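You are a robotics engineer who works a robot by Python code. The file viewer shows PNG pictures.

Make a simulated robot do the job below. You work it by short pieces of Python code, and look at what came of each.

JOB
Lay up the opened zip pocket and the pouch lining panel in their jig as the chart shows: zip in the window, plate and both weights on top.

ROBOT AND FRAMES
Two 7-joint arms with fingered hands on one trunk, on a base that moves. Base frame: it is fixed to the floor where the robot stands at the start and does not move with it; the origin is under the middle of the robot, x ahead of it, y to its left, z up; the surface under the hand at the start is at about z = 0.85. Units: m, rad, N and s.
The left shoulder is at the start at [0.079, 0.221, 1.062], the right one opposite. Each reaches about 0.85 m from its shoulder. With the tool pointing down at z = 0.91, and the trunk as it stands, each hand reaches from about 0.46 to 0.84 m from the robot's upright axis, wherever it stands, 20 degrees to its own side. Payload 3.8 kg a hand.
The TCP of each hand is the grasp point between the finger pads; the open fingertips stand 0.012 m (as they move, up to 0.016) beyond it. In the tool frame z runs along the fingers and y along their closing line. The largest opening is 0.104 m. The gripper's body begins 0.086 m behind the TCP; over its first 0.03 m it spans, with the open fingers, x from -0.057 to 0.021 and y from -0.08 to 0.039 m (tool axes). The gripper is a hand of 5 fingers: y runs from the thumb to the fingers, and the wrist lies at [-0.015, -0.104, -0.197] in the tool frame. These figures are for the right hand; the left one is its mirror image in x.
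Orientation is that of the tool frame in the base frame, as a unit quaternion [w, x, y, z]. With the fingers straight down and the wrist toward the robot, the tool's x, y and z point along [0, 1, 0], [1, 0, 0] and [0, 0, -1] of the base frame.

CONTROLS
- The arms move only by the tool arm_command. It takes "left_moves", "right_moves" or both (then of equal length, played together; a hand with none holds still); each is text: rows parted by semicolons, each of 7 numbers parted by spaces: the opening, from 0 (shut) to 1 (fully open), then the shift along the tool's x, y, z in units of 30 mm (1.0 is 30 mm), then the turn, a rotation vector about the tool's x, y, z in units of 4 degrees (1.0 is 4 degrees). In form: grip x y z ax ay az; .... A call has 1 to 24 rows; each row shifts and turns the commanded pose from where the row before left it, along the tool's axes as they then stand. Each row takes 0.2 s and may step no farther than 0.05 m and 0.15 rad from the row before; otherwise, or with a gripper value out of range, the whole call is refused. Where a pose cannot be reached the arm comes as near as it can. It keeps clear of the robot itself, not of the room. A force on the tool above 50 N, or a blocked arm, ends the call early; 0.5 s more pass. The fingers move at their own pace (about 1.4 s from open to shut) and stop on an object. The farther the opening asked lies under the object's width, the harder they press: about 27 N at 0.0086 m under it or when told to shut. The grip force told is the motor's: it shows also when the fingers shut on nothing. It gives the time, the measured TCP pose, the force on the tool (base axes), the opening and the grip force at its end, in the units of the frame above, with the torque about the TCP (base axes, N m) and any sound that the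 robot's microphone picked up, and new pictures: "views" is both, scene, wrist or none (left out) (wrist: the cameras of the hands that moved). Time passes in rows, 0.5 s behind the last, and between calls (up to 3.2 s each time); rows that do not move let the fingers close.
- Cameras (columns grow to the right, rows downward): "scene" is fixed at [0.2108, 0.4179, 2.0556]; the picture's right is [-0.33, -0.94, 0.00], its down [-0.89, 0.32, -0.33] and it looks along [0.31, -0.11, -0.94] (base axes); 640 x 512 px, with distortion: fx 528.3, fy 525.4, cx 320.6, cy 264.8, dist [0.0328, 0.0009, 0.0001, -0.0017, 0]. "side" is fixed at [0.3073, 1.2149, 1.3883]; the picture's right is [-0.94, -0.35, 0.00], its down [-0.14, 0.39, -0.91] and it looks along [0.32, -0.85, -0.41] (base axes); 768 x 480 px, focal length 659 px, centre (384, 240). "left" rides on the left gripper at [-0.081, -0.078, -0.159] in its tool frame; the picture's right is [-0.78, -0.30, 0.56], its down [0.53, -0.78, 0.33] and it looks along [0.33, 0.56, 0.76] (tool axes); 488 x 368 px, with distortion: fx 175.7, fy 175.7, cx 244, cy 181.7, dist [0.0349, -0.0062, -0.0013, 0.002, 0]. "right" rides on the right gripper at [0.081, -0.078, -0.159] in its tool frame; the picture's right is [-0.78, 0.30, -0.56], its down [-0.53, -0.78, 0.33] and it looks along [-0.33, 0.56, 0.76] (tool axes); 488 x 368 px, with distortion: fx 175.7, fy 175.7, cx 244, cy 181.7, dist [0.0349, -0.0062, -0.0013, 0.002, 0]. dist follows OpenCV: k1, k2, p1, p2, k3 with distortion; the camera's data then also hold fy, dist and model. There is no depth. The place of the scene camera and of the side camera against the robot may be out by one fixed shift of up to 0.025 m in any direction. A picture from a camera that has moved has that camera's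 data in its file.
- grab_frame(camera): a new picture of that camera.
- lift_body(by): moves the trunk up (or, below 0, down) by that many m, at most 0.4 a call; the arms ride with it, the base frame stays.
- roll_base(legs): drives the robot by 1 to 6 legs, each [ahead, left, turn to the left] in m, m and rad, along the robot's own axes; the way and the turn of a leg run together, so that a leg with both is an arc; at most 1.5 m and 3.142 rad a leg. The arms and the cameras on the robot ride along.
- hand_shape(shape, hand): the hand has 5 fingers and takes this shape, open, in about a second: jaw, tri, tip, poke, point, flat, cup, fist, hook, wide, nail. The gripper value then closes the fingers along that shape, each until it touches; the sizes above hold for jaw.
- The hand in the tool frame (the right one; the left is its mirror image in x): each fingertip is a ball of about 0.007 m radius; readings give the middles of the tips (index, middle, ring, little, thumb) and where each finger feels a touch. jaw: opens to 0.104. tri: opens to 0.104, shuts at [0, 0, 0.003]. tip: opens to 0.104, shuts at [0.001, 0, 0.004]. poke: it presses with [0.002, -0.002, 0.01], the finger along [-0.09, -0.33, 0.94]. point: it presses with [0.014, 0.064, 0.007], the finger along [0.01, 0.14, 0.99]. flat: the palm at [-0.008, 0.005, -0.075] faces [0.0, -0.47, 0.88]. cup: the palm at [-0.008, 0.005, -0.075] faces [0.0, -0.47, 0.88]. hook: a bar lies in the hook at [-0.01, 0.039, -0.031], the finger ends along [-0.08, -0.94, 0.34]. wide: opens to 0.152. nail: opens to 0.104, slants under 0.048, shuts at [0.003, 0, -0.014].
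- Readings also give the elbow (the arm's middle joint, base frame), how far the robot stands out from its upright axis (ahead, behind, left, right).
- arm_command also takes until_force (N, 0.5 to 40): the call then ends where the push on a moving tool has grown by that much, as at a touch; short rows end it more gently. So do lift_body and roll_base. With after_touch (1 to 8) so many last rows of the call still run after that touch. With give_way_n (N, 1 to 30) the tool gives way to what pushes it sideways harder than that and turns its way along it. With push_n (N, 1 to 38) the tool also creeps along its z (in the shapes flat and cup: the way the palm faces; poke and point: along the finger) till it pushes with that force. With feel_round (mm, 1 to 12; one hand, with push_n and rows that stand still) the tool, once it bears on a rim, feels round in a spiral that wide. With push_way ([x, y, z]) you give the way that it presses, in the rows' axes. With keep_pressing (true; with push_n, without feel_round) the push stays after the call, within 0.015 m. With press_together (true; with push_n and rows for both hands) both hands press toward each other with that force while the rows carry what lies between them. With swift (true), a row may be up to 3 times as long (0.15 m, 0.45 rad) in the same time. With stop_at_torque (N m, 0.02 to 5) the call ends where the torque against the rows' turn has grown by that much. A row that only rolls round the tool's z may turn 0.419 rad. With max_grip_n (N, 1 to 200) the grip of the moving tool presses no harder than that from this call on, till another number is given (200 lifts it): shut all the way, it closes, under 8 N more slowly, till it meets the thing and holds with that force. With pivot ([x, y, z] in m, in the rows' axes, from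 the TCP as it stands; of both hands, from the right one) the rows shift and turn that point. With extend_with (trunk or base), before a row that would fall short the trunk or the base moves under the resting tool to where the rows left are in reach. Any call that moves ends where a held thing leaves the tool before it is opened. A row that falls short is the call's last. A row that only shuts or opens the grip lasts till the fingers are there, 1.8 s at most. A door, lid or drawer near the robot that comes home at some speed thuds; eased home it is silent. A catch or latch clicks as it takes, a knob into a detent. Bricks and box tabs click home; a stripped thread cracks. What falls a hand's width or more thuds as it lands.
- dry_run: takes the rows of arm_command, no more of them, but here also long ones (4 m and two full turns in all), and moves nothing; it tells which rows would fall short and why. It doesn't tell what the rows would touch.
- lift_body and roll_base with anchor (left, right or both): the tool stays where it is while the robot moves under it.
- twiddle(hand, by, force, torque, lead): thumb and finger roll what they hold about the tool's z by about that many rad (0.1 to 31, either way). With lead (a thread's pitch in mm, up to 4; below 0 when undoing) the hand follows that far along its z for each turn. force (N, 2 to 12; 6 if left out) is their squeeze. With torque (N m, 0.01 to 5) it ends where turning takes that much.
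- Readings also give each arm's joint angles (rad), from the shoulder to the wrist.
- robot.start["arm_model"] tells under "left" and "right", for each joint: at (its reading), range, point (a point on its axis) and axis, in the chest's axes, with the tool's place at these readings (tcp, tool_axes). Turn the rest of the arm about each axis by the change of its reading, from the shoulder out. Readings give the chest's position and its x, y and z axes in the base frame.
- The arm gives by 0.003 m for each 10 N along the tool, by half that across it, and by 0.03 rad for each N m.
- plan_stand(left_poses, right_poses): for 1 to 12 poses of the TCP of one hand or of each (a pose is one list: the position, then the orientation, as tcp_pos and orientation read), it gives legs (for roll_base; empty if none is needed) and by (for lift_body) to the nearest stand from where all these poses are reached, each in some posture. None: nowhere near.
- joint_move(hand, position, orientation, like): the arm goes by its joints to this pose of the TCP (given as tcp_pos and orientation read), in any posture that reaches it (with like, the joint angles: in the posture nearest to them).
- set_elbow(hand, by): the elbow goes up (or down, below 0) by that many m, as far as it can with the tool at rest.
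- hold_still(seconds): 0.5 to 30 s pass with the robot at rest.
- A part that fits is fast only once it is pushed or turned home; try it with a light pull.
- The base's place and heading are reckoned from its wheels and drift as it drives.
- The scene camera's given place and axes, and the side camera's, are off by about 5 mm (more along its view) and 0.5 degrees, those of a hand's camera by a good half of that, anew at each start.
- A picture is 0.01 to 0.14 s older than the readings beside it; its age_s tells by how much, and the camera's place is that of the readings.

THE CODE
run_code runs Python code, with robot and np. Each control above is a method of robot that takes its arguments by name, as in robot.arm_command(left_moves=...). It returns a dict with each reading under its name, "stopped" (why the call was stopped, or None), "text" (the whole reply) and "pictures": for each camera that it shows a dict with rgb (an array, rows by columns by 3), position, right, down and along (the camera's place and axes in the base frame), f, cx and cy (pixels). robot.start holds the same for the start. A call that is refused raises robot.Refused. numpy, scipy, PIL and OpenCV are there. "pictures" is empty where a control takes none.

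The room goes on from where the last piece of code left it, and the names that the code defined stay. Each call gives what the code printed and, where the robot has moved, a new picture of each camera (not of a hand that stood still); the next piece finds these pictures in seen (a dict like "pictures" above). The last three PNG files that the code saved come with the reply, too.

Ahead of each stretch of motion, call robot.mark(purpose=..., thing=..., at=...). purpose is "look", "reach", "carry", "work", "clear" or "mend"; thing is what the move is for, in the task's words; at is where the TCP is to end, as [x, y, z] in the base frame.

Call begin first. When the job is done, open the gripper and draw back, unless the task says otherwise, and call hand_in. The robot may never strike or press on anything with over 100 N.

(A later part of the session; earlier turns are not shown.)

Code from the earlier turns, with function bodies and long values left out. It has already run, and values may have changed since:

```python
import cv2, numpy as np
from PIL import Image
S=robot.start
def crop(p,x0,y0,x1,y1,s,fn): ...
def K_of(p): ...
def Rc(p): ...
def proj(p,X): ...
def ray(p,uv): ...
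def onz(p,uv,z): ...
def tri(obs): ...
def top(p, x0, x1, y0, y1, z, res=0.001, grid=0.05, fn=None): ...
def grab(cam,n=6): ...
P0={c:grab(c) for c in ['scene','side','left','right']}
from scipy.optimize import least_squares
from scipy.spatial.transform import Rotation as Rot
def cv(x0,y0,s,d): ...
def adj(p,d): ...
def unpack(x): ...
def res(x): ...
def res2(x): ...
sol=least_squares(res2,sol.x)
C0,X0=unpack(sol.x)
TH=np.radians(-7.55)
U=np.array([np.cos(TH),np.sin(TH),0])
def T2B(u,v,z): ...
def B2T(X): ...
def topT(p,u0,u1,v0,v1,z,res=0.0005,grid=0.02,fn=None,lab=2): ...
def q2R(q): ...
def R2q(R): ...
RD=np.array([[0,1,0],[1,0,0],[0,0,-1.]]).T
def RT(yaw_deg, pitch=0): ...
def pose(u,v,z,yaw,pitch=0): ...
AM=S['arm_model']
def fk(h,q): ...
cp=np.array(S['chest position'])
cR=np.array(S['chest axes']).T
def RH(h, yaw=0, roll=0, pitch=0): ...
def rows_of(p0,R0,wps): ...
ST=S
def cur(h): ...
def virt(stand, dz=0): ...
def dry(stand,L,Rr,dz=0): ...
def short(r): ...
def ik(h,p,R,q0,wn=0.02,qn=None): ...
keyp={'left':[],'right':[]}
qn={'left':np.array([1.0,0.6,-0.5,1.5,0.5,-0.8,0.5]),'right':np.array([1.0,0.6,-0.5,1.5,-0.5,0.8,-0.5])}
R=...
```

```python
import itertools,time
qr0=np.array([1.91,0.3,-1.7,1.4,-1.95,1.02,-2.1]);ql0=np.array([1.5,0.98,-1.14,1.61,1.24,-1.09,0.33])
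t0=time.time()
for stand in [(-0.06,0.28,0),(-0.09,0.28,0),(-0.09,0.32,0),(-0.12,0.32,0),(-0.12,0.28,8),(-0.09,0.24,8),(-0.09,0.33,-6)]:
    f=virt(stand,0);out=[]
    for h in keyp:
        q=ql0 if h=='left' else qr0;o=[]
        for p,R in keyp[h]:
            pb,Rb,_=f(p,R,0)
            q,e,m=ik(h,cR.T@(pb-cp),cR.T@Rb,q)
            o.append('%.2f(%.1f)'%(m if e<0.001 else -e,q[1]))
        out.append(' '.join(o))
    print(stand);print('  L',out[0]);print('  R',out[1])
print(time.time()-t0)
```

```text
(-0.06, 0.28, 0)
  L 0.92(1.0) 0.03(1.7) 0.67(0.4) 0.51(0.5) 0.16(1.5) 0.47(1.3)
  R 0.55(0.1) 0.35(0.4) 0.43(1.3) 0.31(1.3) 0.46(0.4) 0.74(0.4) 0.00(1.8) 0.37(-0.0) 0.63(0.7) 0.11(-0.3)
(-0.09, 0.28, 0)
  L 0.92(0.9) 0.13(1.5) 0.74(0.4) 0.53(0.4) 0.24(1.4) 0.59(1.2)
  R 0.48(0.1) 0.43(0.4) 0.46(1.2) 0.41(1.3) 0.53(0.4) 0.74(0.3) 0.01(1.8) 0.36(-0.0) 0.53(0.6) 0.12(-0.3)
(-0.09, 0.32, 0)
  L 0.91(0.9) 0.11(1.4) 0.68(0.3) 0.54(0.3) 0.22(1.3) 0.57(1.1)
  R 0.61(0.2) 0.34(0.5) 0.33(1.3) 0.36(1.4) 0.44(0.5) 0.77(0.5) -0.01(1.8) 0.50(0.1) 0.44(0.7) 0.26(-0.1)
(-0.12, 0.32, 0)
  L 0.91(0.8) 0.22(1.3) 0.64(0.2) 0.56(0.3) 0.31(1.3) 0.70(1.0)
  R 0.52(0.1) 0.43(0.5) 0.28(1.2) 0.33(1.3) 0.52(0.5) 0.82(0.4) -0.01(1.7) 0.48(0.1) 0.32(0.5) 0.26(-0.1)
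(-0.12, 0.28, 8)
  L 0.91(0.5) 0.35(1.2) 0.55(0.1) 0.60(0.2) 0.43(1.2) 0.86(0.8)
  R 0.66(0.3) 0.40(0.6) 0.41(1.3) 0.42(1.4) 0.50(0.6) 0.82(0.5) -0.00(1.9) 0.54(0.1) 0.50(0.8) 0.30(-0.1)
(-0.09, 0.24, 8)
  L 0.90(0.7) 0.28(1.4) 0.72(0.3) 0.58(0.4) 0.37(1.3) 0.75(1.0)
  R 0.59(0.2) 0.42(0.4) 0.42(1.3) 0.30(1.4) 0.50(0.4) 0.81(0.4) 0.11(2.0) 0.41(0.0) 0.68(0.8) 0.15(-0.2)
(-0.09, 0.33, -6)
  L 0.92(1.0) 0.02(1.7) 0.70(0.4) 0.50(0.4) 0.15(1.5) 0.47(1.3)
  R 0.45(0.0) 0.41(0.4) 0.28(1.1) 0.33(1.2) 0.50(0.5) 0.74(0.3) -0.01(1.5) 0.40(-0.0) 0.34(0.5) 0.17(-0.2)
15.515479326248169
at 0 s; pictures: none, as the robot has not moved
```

```python
LOG=[]
def upd(r,show=True):
    global ST
    ST=r;LOG.append(r)
    if show:
        print('stopped:',r['stopped'],'t',r['clock'])
        for h in ['left','right']:
            if h+'_tcp_pos' in r:
                print(' ',h,'T',np.round(B2T(r[h+'_tcp_pos']),4),'F',r[h+'_force'],'w',r[h+'_gripper_width'],'g',r[h+'_grasp_force'],'q',r[h+'_joint angles'])
    return r
def path(h,wps,n,ease=True,g0=None):
    # smooth path through waypoints [(p,R,grip)], n rows
    from scipy.interpolate import PchipInterpolator
    from scipy.spatial.transform import Slerp
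    p0,R0=cur(h)
    ps=np.array([p0]+[w[0] for w in wps]);Rs=[R0]+[w[1] for w in wps]
    gs=[wps[0][2] if g0 is None else g0]+[w[2] for w in wps]
    seg=[max(np.linalg.norm(ps[i+1]-ps[i]),np.linalg.norm(Rot.from_matrix(Rs[i].T@Rs[i+1]).as_rotvec())/3,1e-4) for i in range(len(wps))]
    s=np.r_[0,np.cumsum(seg)]
    t=np.arange(1,n+1)/n
    if ease: t=0.5*t+0.5*(t*t*(3-2*t))
    t=np.clip(t*s[-1],0,s[-1])
    Pn=PchipInterpolator(s,ps)(t);Rn=Slerp(s,Rot.from_matrix(Rs))(t).as_matrix();gn=np.interp(t,s,gs)
    return [(Pn[i],Rn[i],gn[i]) for i in range(n)]
def go(L=None,R=None,n=8,ease=True,tail=0,g0=None,dryrun=False,**kw):
    a={}
    for h,w in(('left',L),('right',R)):
        if w:
            pts=path(h,w,n,ease,g0);pts+=[pts[-1]]*tail
            a[h+'_moves']=rows_of(*cur(h),pts)
    if dryrun: return short(robot.dry_run(**a))
    return upd(robot.arm_command(**a,**kw))
def L3(p): return [float(x) for x in p]
RL=RH('left',16,3);RR_=RH('right',16,3)
pl=T2B(0.565,0.5455,0.93);pr=T2B(0.565,0.3775,0.93)
robot.mark(purpose='reach',thing='zip pocket',at=L3(pl))
r=upd(robot.roll_base(legs=[[-0.064,0.26,0.0]]))
print(r['text'])
b=r['robot x, y, heading']
cp=np.array(r['chest position']);cR=np.array(r['chest axes']).T
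ql,e,m=ik('left',cR.T@(pl-cp),cR.T@RL,ql0);print(ql,e,m)
```

```text
stopped: None t 2.4
  left T [0.2298 0.6422 1.1612] F [0.1, -0.7, 0.5] w 0.1036 g 0.0 q [0.613, 1.787, 0.531, 2.016, 1.866, -1.698, 0.55]
  right T [0.3769 0.3011 1.0788] F [0.0, 0.4, 0.4] w 0.1036 g 0.1 q [1.997, 0.44, -1.105, 1.892, -1.909, 1.927, -1.85]
clock: 2.4
left_tcp_pos: [0.3122, 0.6064, 1.1612]
left_orientation: [0.0, 0.705, 0.71, 0.0]
left_force: [0.1, -0.7, 0.5]
left_ft_torque: [0.03, 0.0, 0.03]
left_gripper_width: 0.1036
left_grasp_force: 0.0
left_shape: jaw
left_fingertips: [[-0.0061, 0.0587, 0.0029], [0.0114, 0.0593, 0.0039], [0.0278, 0.0597, -0.0002], [0.0432, 0.0567, -0.0188], [0.0008, -0.0587, 0.0023]]
left_joint angles: [0.613, 1.787, 0.531, 2.016, 1.866, -1.698, 0.55]
left_elbow: [0.004, 0.7661, 1.1403]
right_tcp_pos: [0.4132, 0.249, 1.0788]
right_orientation: [-0.001, 0.705, 0.71, 0.001]
right_force: [0.0, 0.4, 0.4]
right_ft_torque: [0.08, -0.02, -0.02]
right_gripper_width: 0.1036
right_grasp_force: 0.1
right_shape: jaw
right_fingertips: [[0.0061, 0.0574, 0.0026], [-0.0109, 0.0593, 0.0051], [-0.0283, 0.0598, -0.0003], [-0.0433, 0.0568, -0.0192], [-0.0005, -0.0589, 0.0017]]
right_joint angles: [1.997, 0.44, -1.105, 1.892, -1.909, 1.927, -1.85]
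right_elbow: [0.2808, -0.0561, 1.1253]
trunk travel left (down, up): [-0.15, 0.306]
robot x, y, heading: [-0.0698, 0.2635, 0.006]
stands out: [0.556, 0.365, 0.574, 0.391]
chest position: [-0.0263, 0.2614, 1.0719]
chest axes: [[0.9699, 0.0074, -0.2433], [-0.0072, 1.0, 0.0015], [0.2433, 0.0003, 0.97]]
[ 1.69483808  0.69825504 -1.17087491  1.22701802  1.37338618 -1.19078569
  0.08204624] 8.949970848678506e-07 0.8163443065347109
at 2 s; pictures: scene, right, left, side
```

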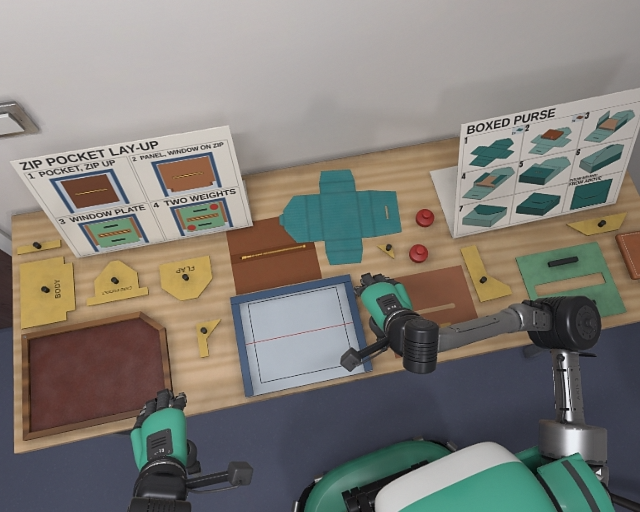

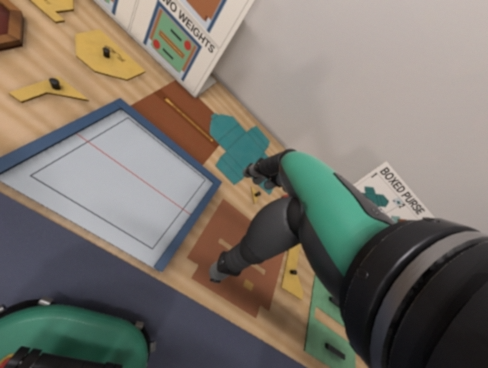

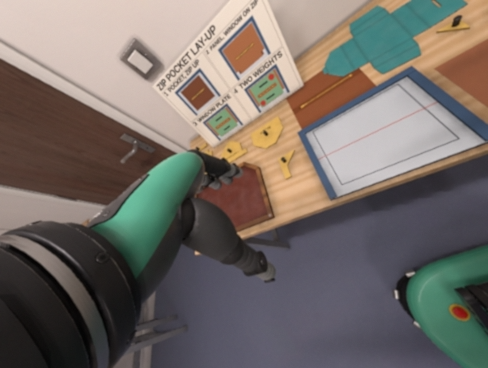

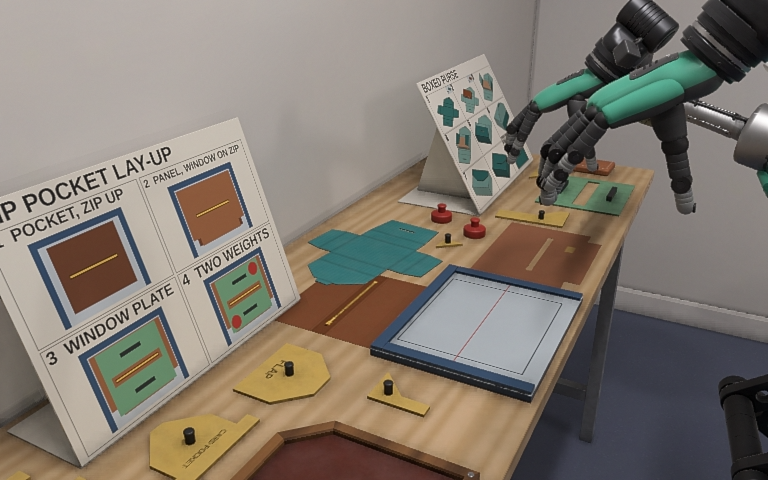

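```python
P1={c:grab(c) for c in ['scene','side','left','right']}
dS=sol.x[0:6];dD=sol.x[6:12]
def toolR(p,h):
    return None
# hand-eye corrections kept in the tool frame
HE={}
for i,h in((2,'left'),(3,'right')):
    R0=q2R(S[h+'_orientation']);HE[h]=np.r_[R0.T@sol.x[6*i:6*i+3],R0.T@sol.x[6*i+3:6*i+6]]
def cal(c,p,st=None):
    st=st or ST
    if c=='scene': return adj(p,dS)
    if c=='side': return adj(p,dD)
    R0=q2R(st[c+'_orientation']);return adj(p,np.r_[R0@HE[c][:3],R0@HE[c][3:]])
C1={c:cal(c,P1[c]) for c in P1};ST1=ST
a=topT(C1['scene'],0.29,0.75,0.27,0.62,0.860,res=0.0005);b=topT(C1['left'],0.29,0.75,0.27,0.62,0.860,res=0.0005);c=topT(C1['right'],0.29,0.75,0.27,0.62,0.860,res=0.0005)
Image.fromarray(np.hstack([a,b,c])).save('a.png')
topT(C1['scene'],0.29,0.69,-0.36,0.2,0.853,res=0.0004,fn='b.png');
```

```text
at 2 s; pictures: b.png
```

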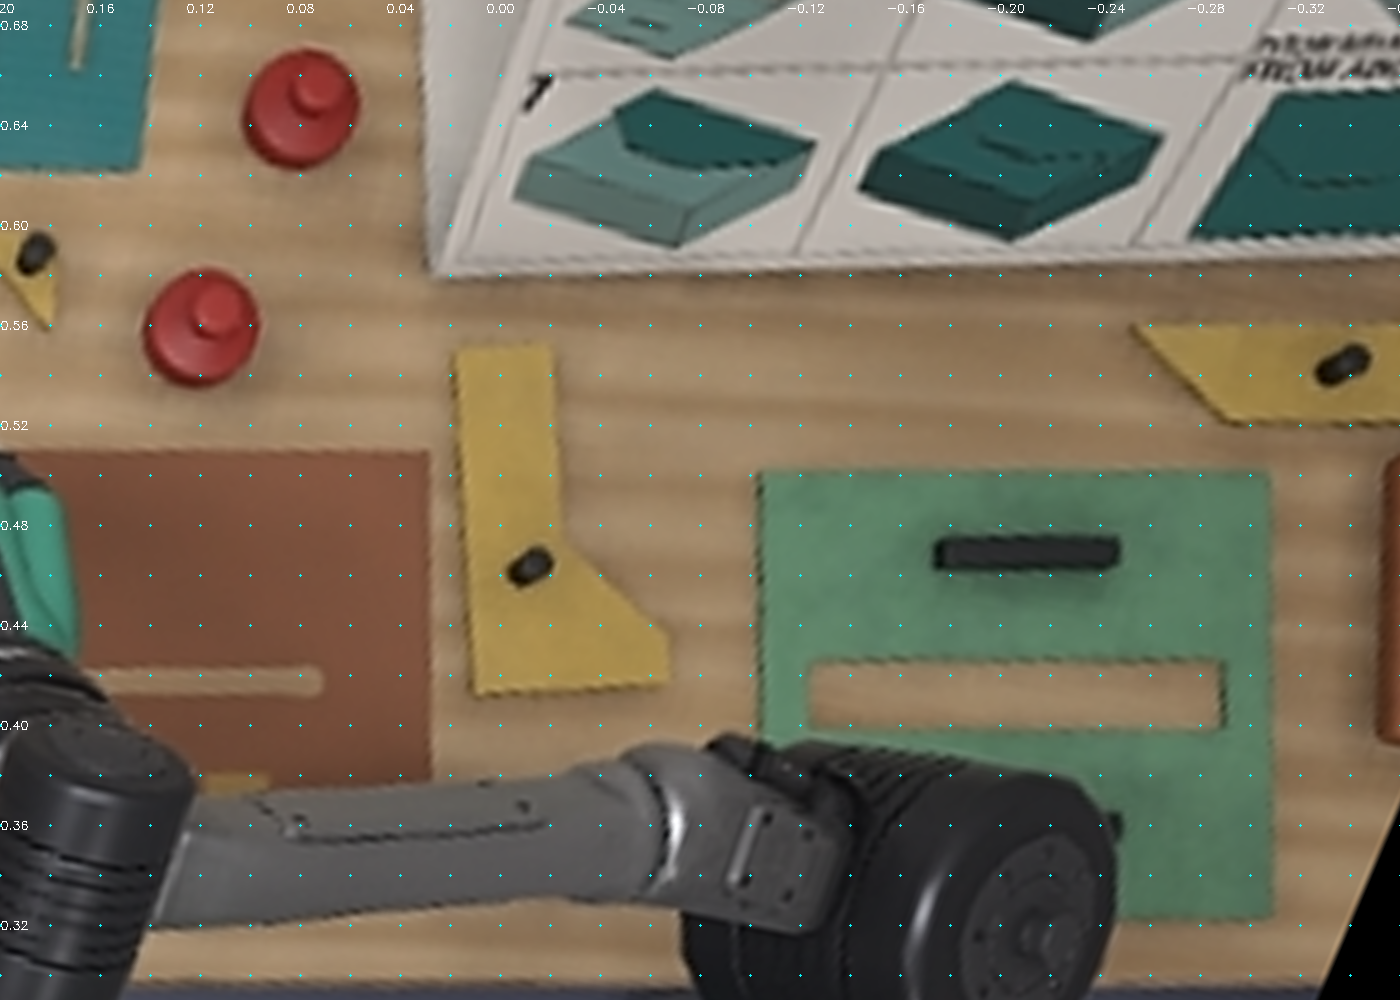

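View /workdir/runs/start0/a.png

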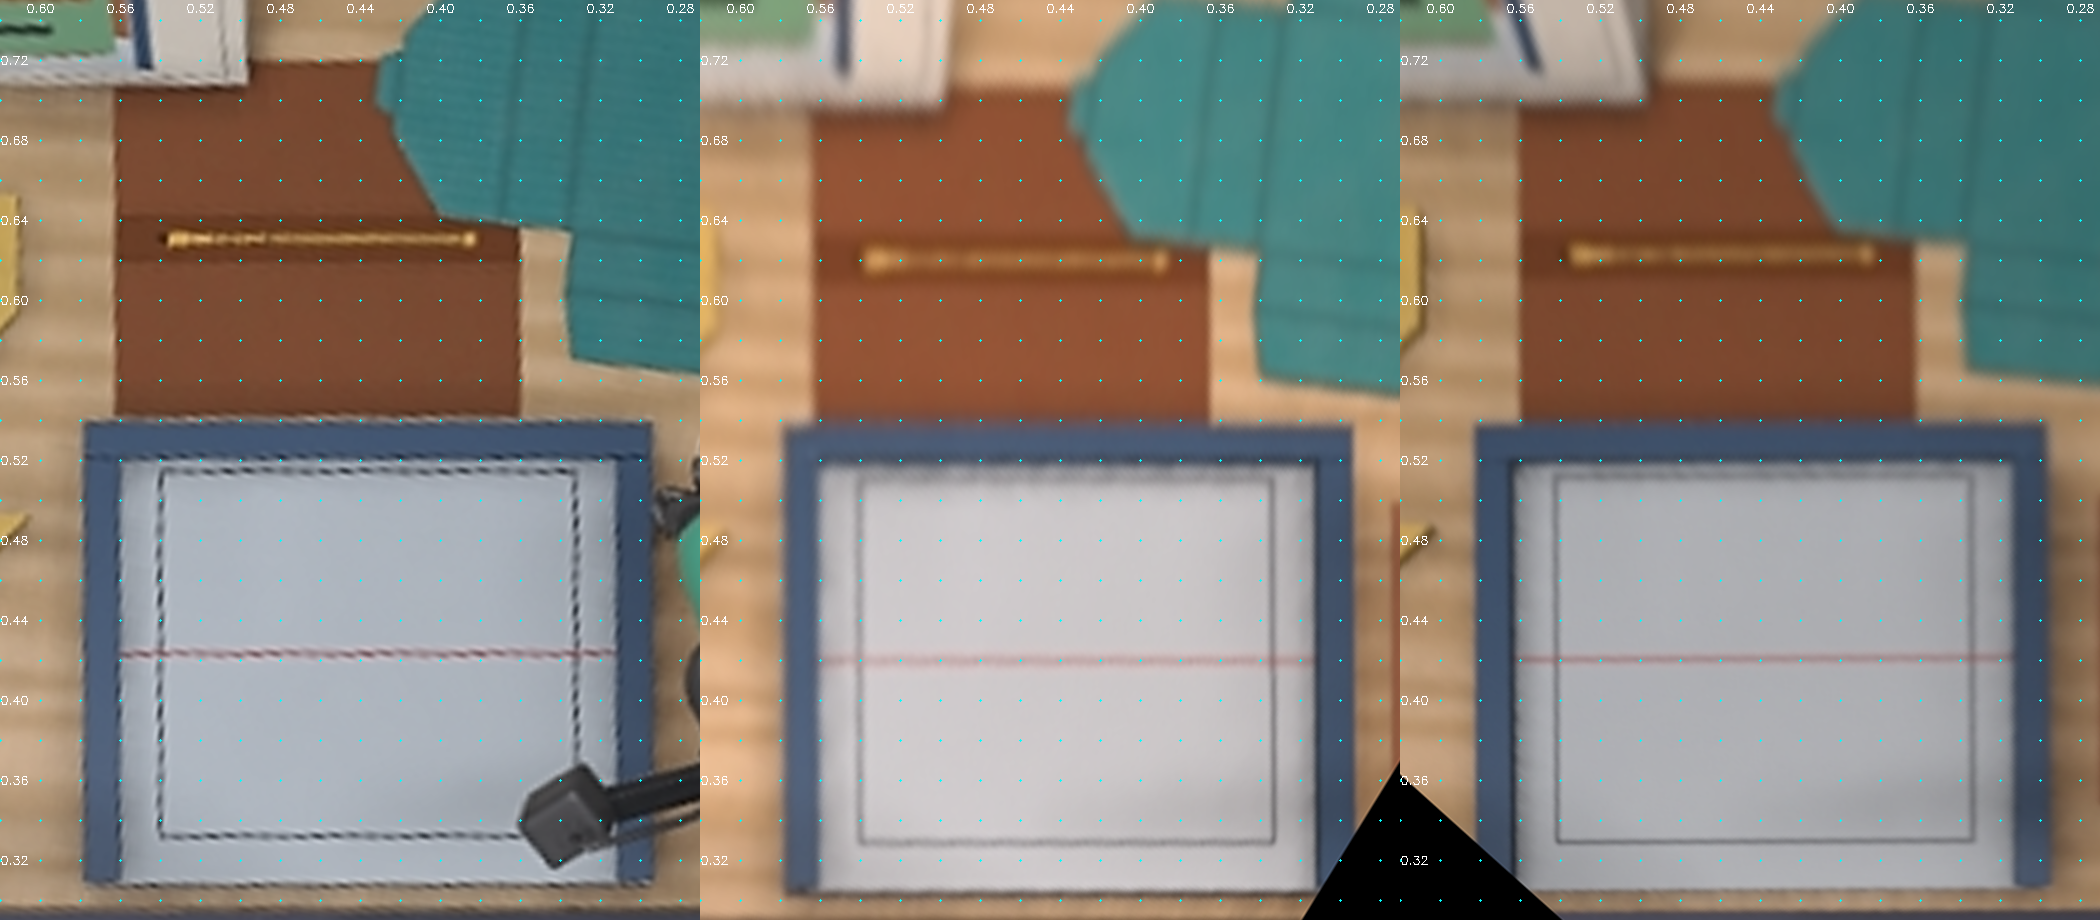

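```python
dS=dS.copy();dD=dD.copy();dS[:3]-=0.003*U;dD[:3]-=0.003*U
pl=T2B(0.570,0.5455,0.925);pr=T2B(0.570,0.3775,0.925)
robot.mark(purpose='reach',thing='zip pocket',at=L3(pl))
ql,e,m=ik('left',cR.T@(pl-cp),cR.T@RL,ql0)
r=upd(robot.joint_move(hand='left',position=L3(pl),orientation=L3(R2q(RL)),like=L3(ql)))
robot.mark(purpose='reach',thing='zip pocket',at=L3(pr))
w=[(pr,RR_,0.40)]
print(go(R=w,n=10,g0=1,dryrun=True))
r=go(R=w,n=10,g0=1)
print(r['right_fingertips'])
```

```text
stopped: None t 5.7
  left T [0.5709 0.5451 0.9243] F [-0.5, 0.5, -0.8] w 0.1036 g 0.0 q [1.689, 0.679, -1.178, 1.199, 1.37, -1.176, 0.068]
  right T [0.3758 0.303  1.0787] F [0.2, 0.0, -0.2] w 0.1036 g 0.1 q [1.993, 0.442, -1.107, 1.894, -1.911, 1.923, -1.85]
['every row is in reach']
stopped: None t 8.4
  left T [0.5712 0.5468 0.9251] F [0.2, 0.6, -0.4] w 0.1036 g 0.0 q [1.702, 0.682, -1.201, 1.194, 1.386, -1.166, 0.068]
  right T [0.5707 0.3749 0.9252] F [0.1, 0.0, 0.8] w 0.0388 g 0.0 q [1.829, 0.22, -1.415, 1.175, -2.068, 1.248, -2.276]
[[0.006, 0.025, 0.0037], [-0.0108, 0.026, 0.0025], [-0.0272, 0.0293, -0.0006], [-0.0428, 0.0299, -0.0117], [-0.0002, -0.0244, 0.0023]]
at 8 s; pictures: scene, right, left, side
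```

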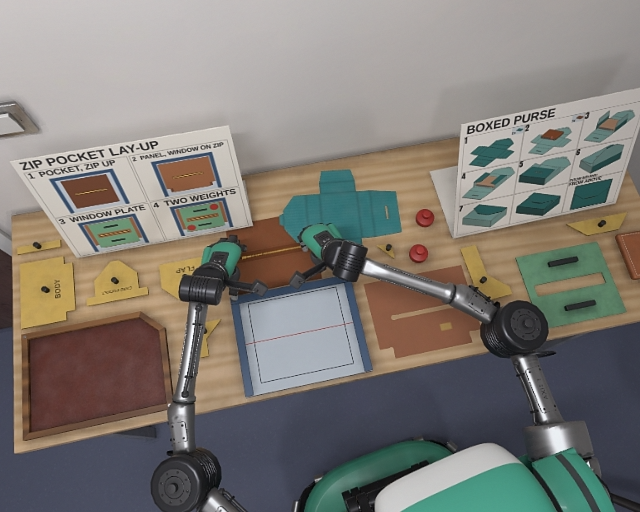

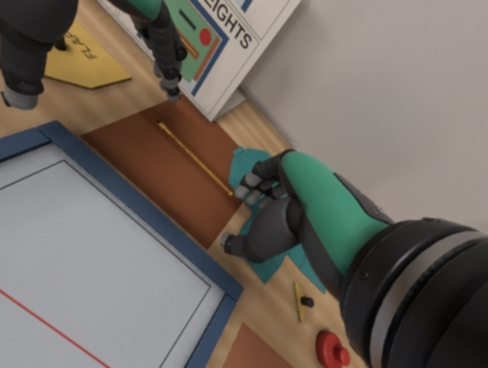

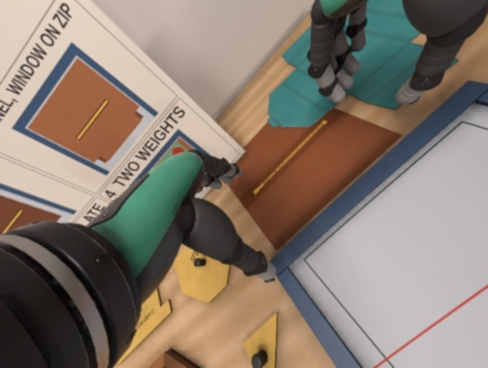

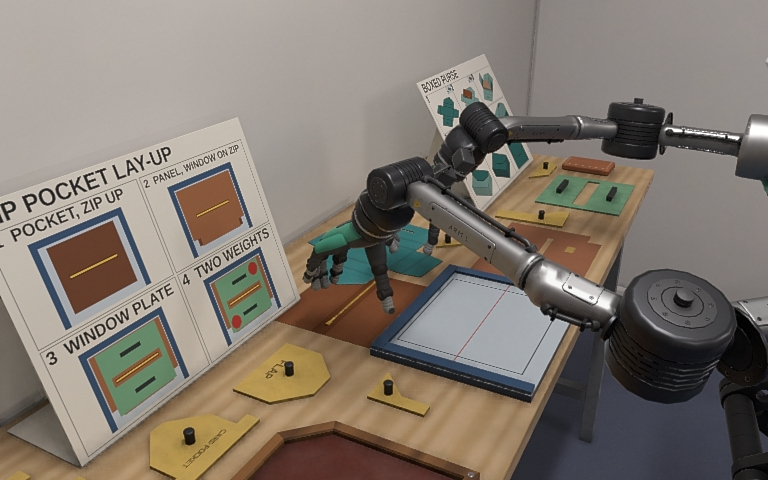

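```python
def snap(cams=('scene','side','left','right'),n=5): return {c:cal(c,grab(c,n)) for c in cams}
C2=snap();ST2=ST
b=topT(C2['left'],0.49,0.75,0.31,0.61,0.851,res=0.0004,grid=0.01);c=topT(C2['right'],0.49,0.75,0.31,0.61,0.851,res=0.0004,grid=0.01)
Image.fromarray(np.hstack([b,c])).save('a.png')
b=topT(C2['left'],0.39,0.56,0.28,0.60,0.860,res=0.0004,grid=0.01);c=topT(C2['right'],0.39,0.56,0.28,0.60,0.860,res=0.0004,grid=0.01)
Image.fromarray(np.hstack([b,c])).save('b.png')
crop(C2['right'],60,70,280,270,6,'c.png')
```

```text
at 8 s; pictures: a.png, b.png, c.png
```

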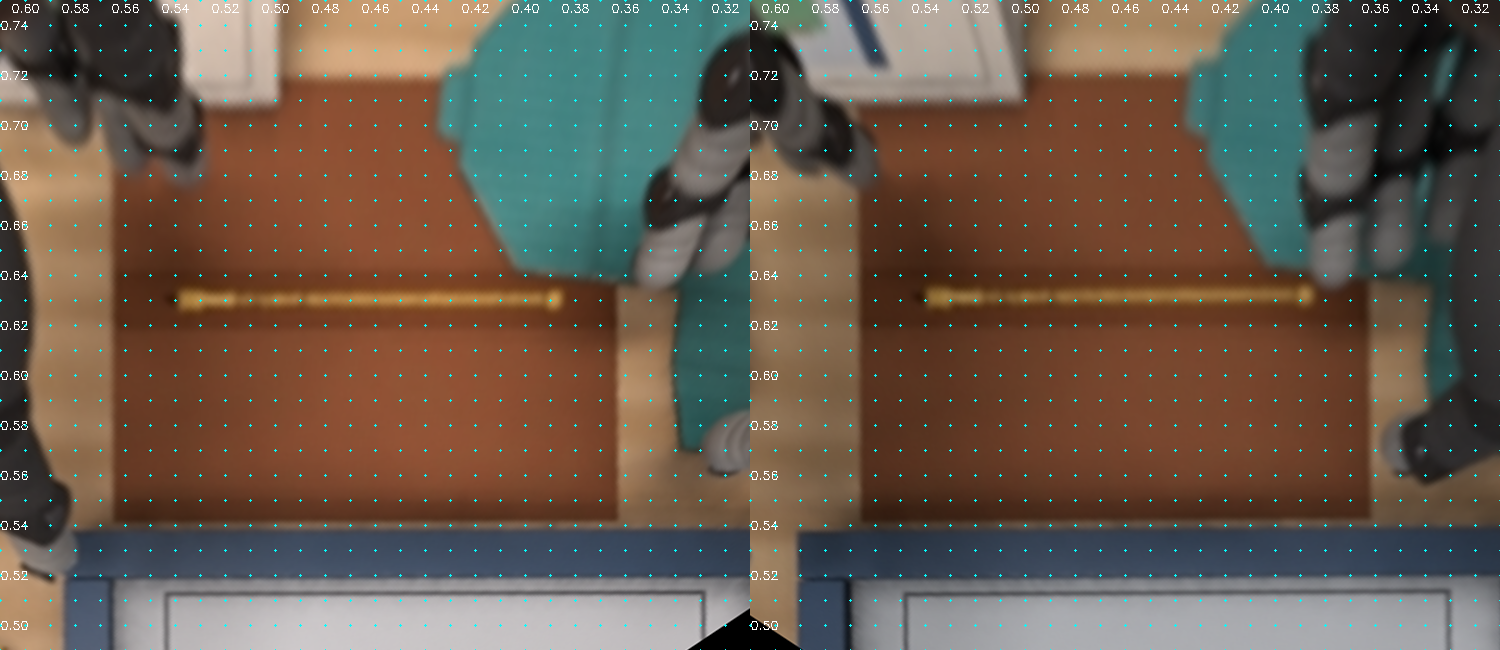

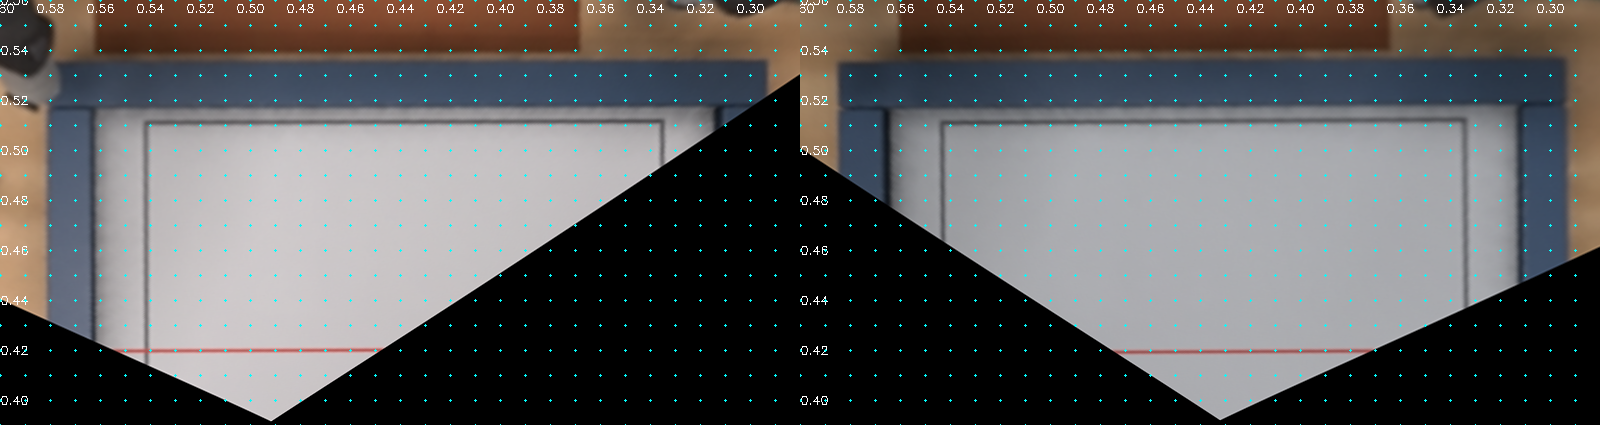

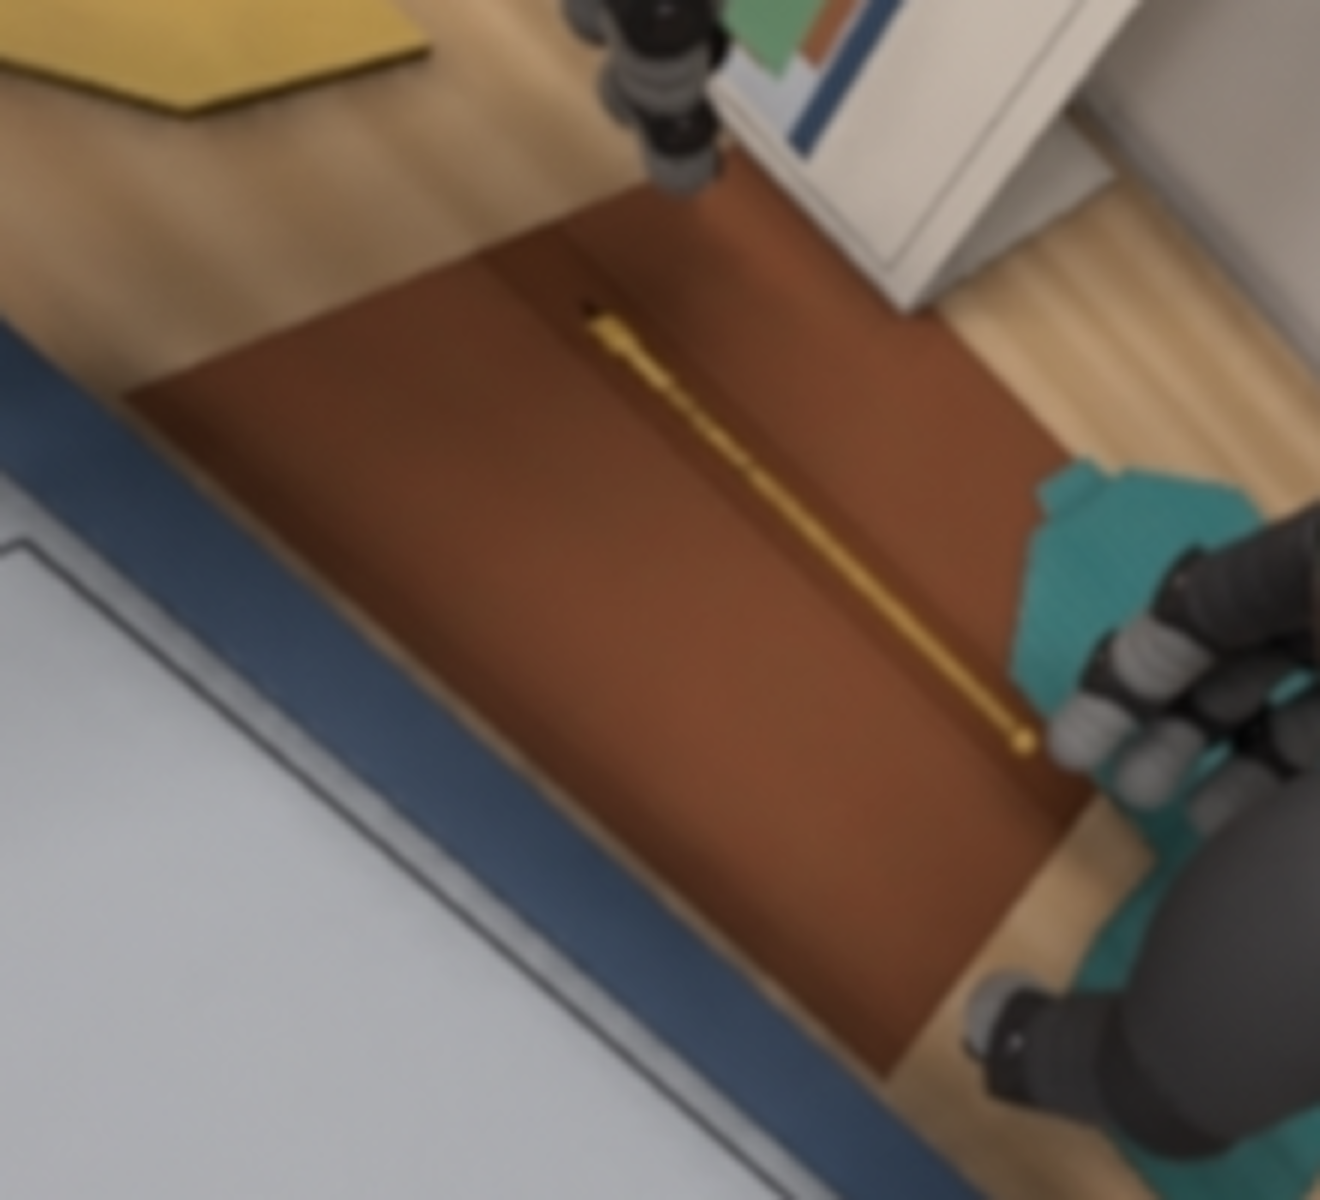

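```python
RL=RH('left',16,3,1);RR_=RH('right',16,3,1)
pl=T2B(0.578,0.5465,0.866);pr=T2B(0.578,0.3805,0.866)
robot.mark(purpose='reach',thing='zip pocket',at=L3(pl))
r=go(L=[(pl,RL,0.42)],R=[(pr,RR_,0.42)],n=7)
still=lambda g,n: '; '.join(['%.3f 0 0 0 0 0 0'%g]*n)
r=upd(robot.arm_command(left_moves=still(.42,5),right_moves=still(.42,5),push_n=4))
print(r['text'])
```

```text
stopped: None t 10.4
  left T [0.5769 0.5448 0.866 ] F [0.3, 0.2, 0.0] w 0.0436 g 0.1 q [1.595, 0.674, -1.208, 1.182, 1.347, -1.054, 0.051]
  right T [0.5779 0.3811 0.8657] F [0.6, -0.2, 0.1] w 0.0433 g 0.1 q [1.742, 0.209, -1.47, 1.154, -2.138, 1.134, -2.232]
stopped: None t 11.7
  left T [0.5772 0.5442 0.8633] F [0.8, 1.0, 4.0] w 0.0445 g 0.2 q [1.588, 0.674, -1.208, 1.182, 1.344, -1.049, 0.051]
  right T [0.5781 0.3833 0.8626] F [0.1, -1.0, 5.0] w 0.0439 g 0.1 q [1.735, 0.204, -1.471, 1.145, -2.142, 1.126, -2.232]
clock: 11.7
left_tcp_pos: [0.6437, 0.4636, 0.8633]
left_orientation: [0.018, 0.837, 0.546, -0.018]
left_force: [0.8, 1.0, 4.0]
left_mean force: [0.34, 0.24, 1.92]
left_ft_torque: [0.01, -0.02, -0.01]
left_gripper_width: 0.0445
left_grasp_force: 0.2
left_shape: jaw
left_fingertips: [[-0.0052, 0.0294, 0.0046], [0.0114, 0.0285, 0.0042], [0.0274, 0.0304, -0.0007], [0.0419, 0.0323, -0.0116], [0.0002, -0.0305, 0.003]]
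left_joint angles: [1.588, 0.674, -1.208, 1.182, 1.344, -1.049, 0.051]
left_elbow: [0.2478, 0.645, 1.0201]
right_tcp_pos: [0.6234, 0.304, 0.8626]
right_orientation: [-0.017, 0.653, 0.757, 0.026]
right_force: [0.1, -1.0, 5.0]
right_mean force: [0.08, -0.01, 1.58]
right_ft_torque: [0.0, 0.17, 0.02]
right_gripper_width: 0.0439
right_grasp_force: 0.1
right_shape: jaw
right_fingertips: [[0.006, 0.029, 0.0044], [-0.011, 0.0291, 0.004], [-0.0269, 0.0296, 0.0004], [-0.0428, 0.031, -0.0114], [0.0, -0.03, 0.003]]
right_joint angles: [1.735, 0.204, -1.471, 1.145, -2.142, 1.126, -2.232]
right_elbow: [0.3038, 0.0132, 1.0454]
left joints allow a turn about the tool's z of: [0.698, -1.745]
right joints allow a turn about the tool's z of: [1.047, -0.524]
trunk travel left (down, up): [-0.15, 0.306]
robot x, y, heading: [-0.0698, 0.2634, 0.006]
stands out: [0.781, 0.365, 0.455, 0.358]
chest position: [-0.0278, 0.2624, 1.0743]
chest axes: [[0.971, 0.0072, -0.2389], [-0.0074, 1.0, 0.0001], [0.2389, 0.0017, 0.971]]
at 12 s; pictures: scene, right, left, side
```

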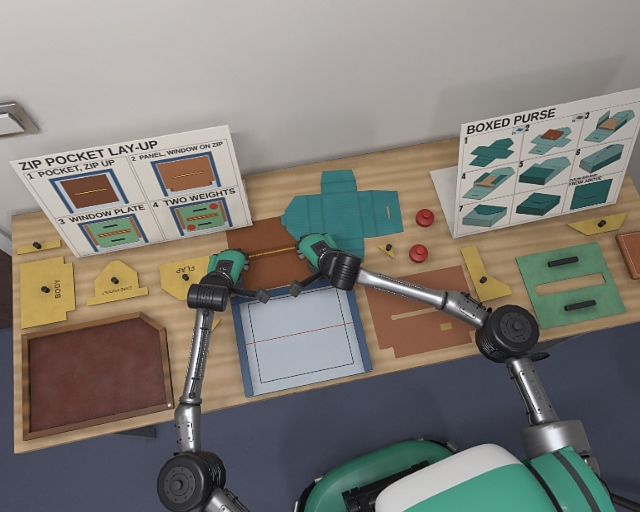

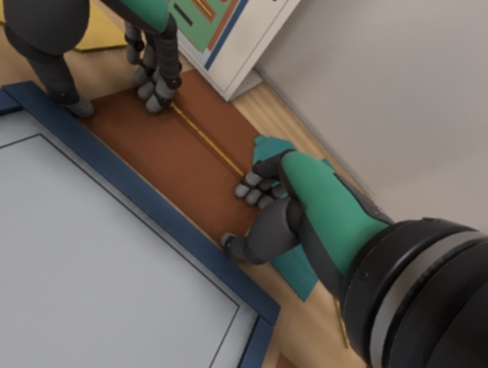

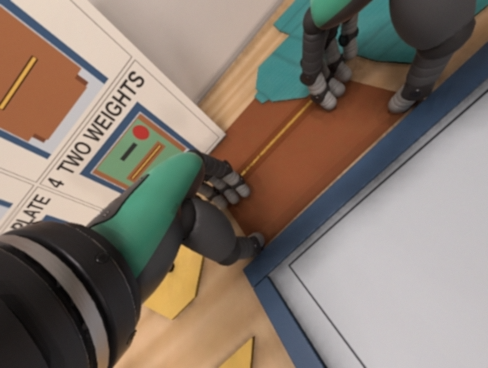

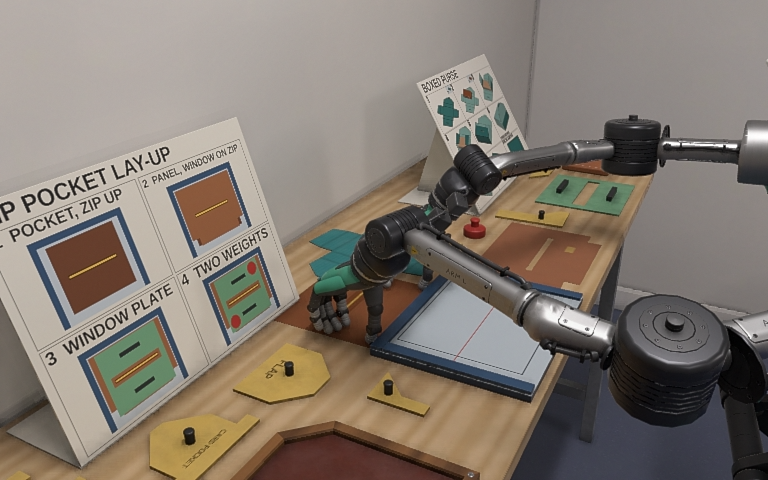

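```python
C3=snap(('left','right','side'))
crop(C3['left'],200,60,440,290,5,'a.png');crop(C3['right'],40,60,300,290,5,'b.png');crop(C3['side'],290,260,450,370,8,'c.png')
def tips(h): 
    p,R=cur(h);return np.round(B2T(p+np.array(ST[h+'_fingertips'])@R.T),4)
print(tips('left'),tips('right'),[k for k in ST.keys()])
```

```text
[[0.604  0.5307 0.8593]
 [0.6077 0.5469 0.8588]
 [0.614  0.562  0.863 ]
 [0.62   0.5759 0.8731]
 [0.548  0.5527 0.86  ]] [[0.6043 0.3973 0.8591]
 [0.6091 0.381  0.8585]
 [0.6139 0.3656 0.8611]
 [0.6196 0.35   0.872 ]
 [0.5492 0.3752 0.8591]] ['stopped', 'text', 'clock', 'left_tcp_pos', 'left_orientation', 'left_force', 'left_mean force', 'left_ft_torque', 'left_gripper_width', 'left_grasp_force', 'left_shape', 'left_fingertips', 'left_joint angles', 'left_elbow', 'right_tcp_pos', 'right_orientation', 'right_force', 'right_mean force', 'right_ft_torque', 'right_gripper_width', 'right_grasp_force', 'right_shape', 'right_fingertips', 'right_joint angles', 'right_elbow', "left joints allow a turn about the tool's z of", "right joints allow a turn about the tool's z of", 'trunk travel left (down, up)', 'robot x, y, heading', 'stands out', 'chest position', 'chest axes', 'pictures']
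at 12 s; pictures: a.png, b.png, c.png
```

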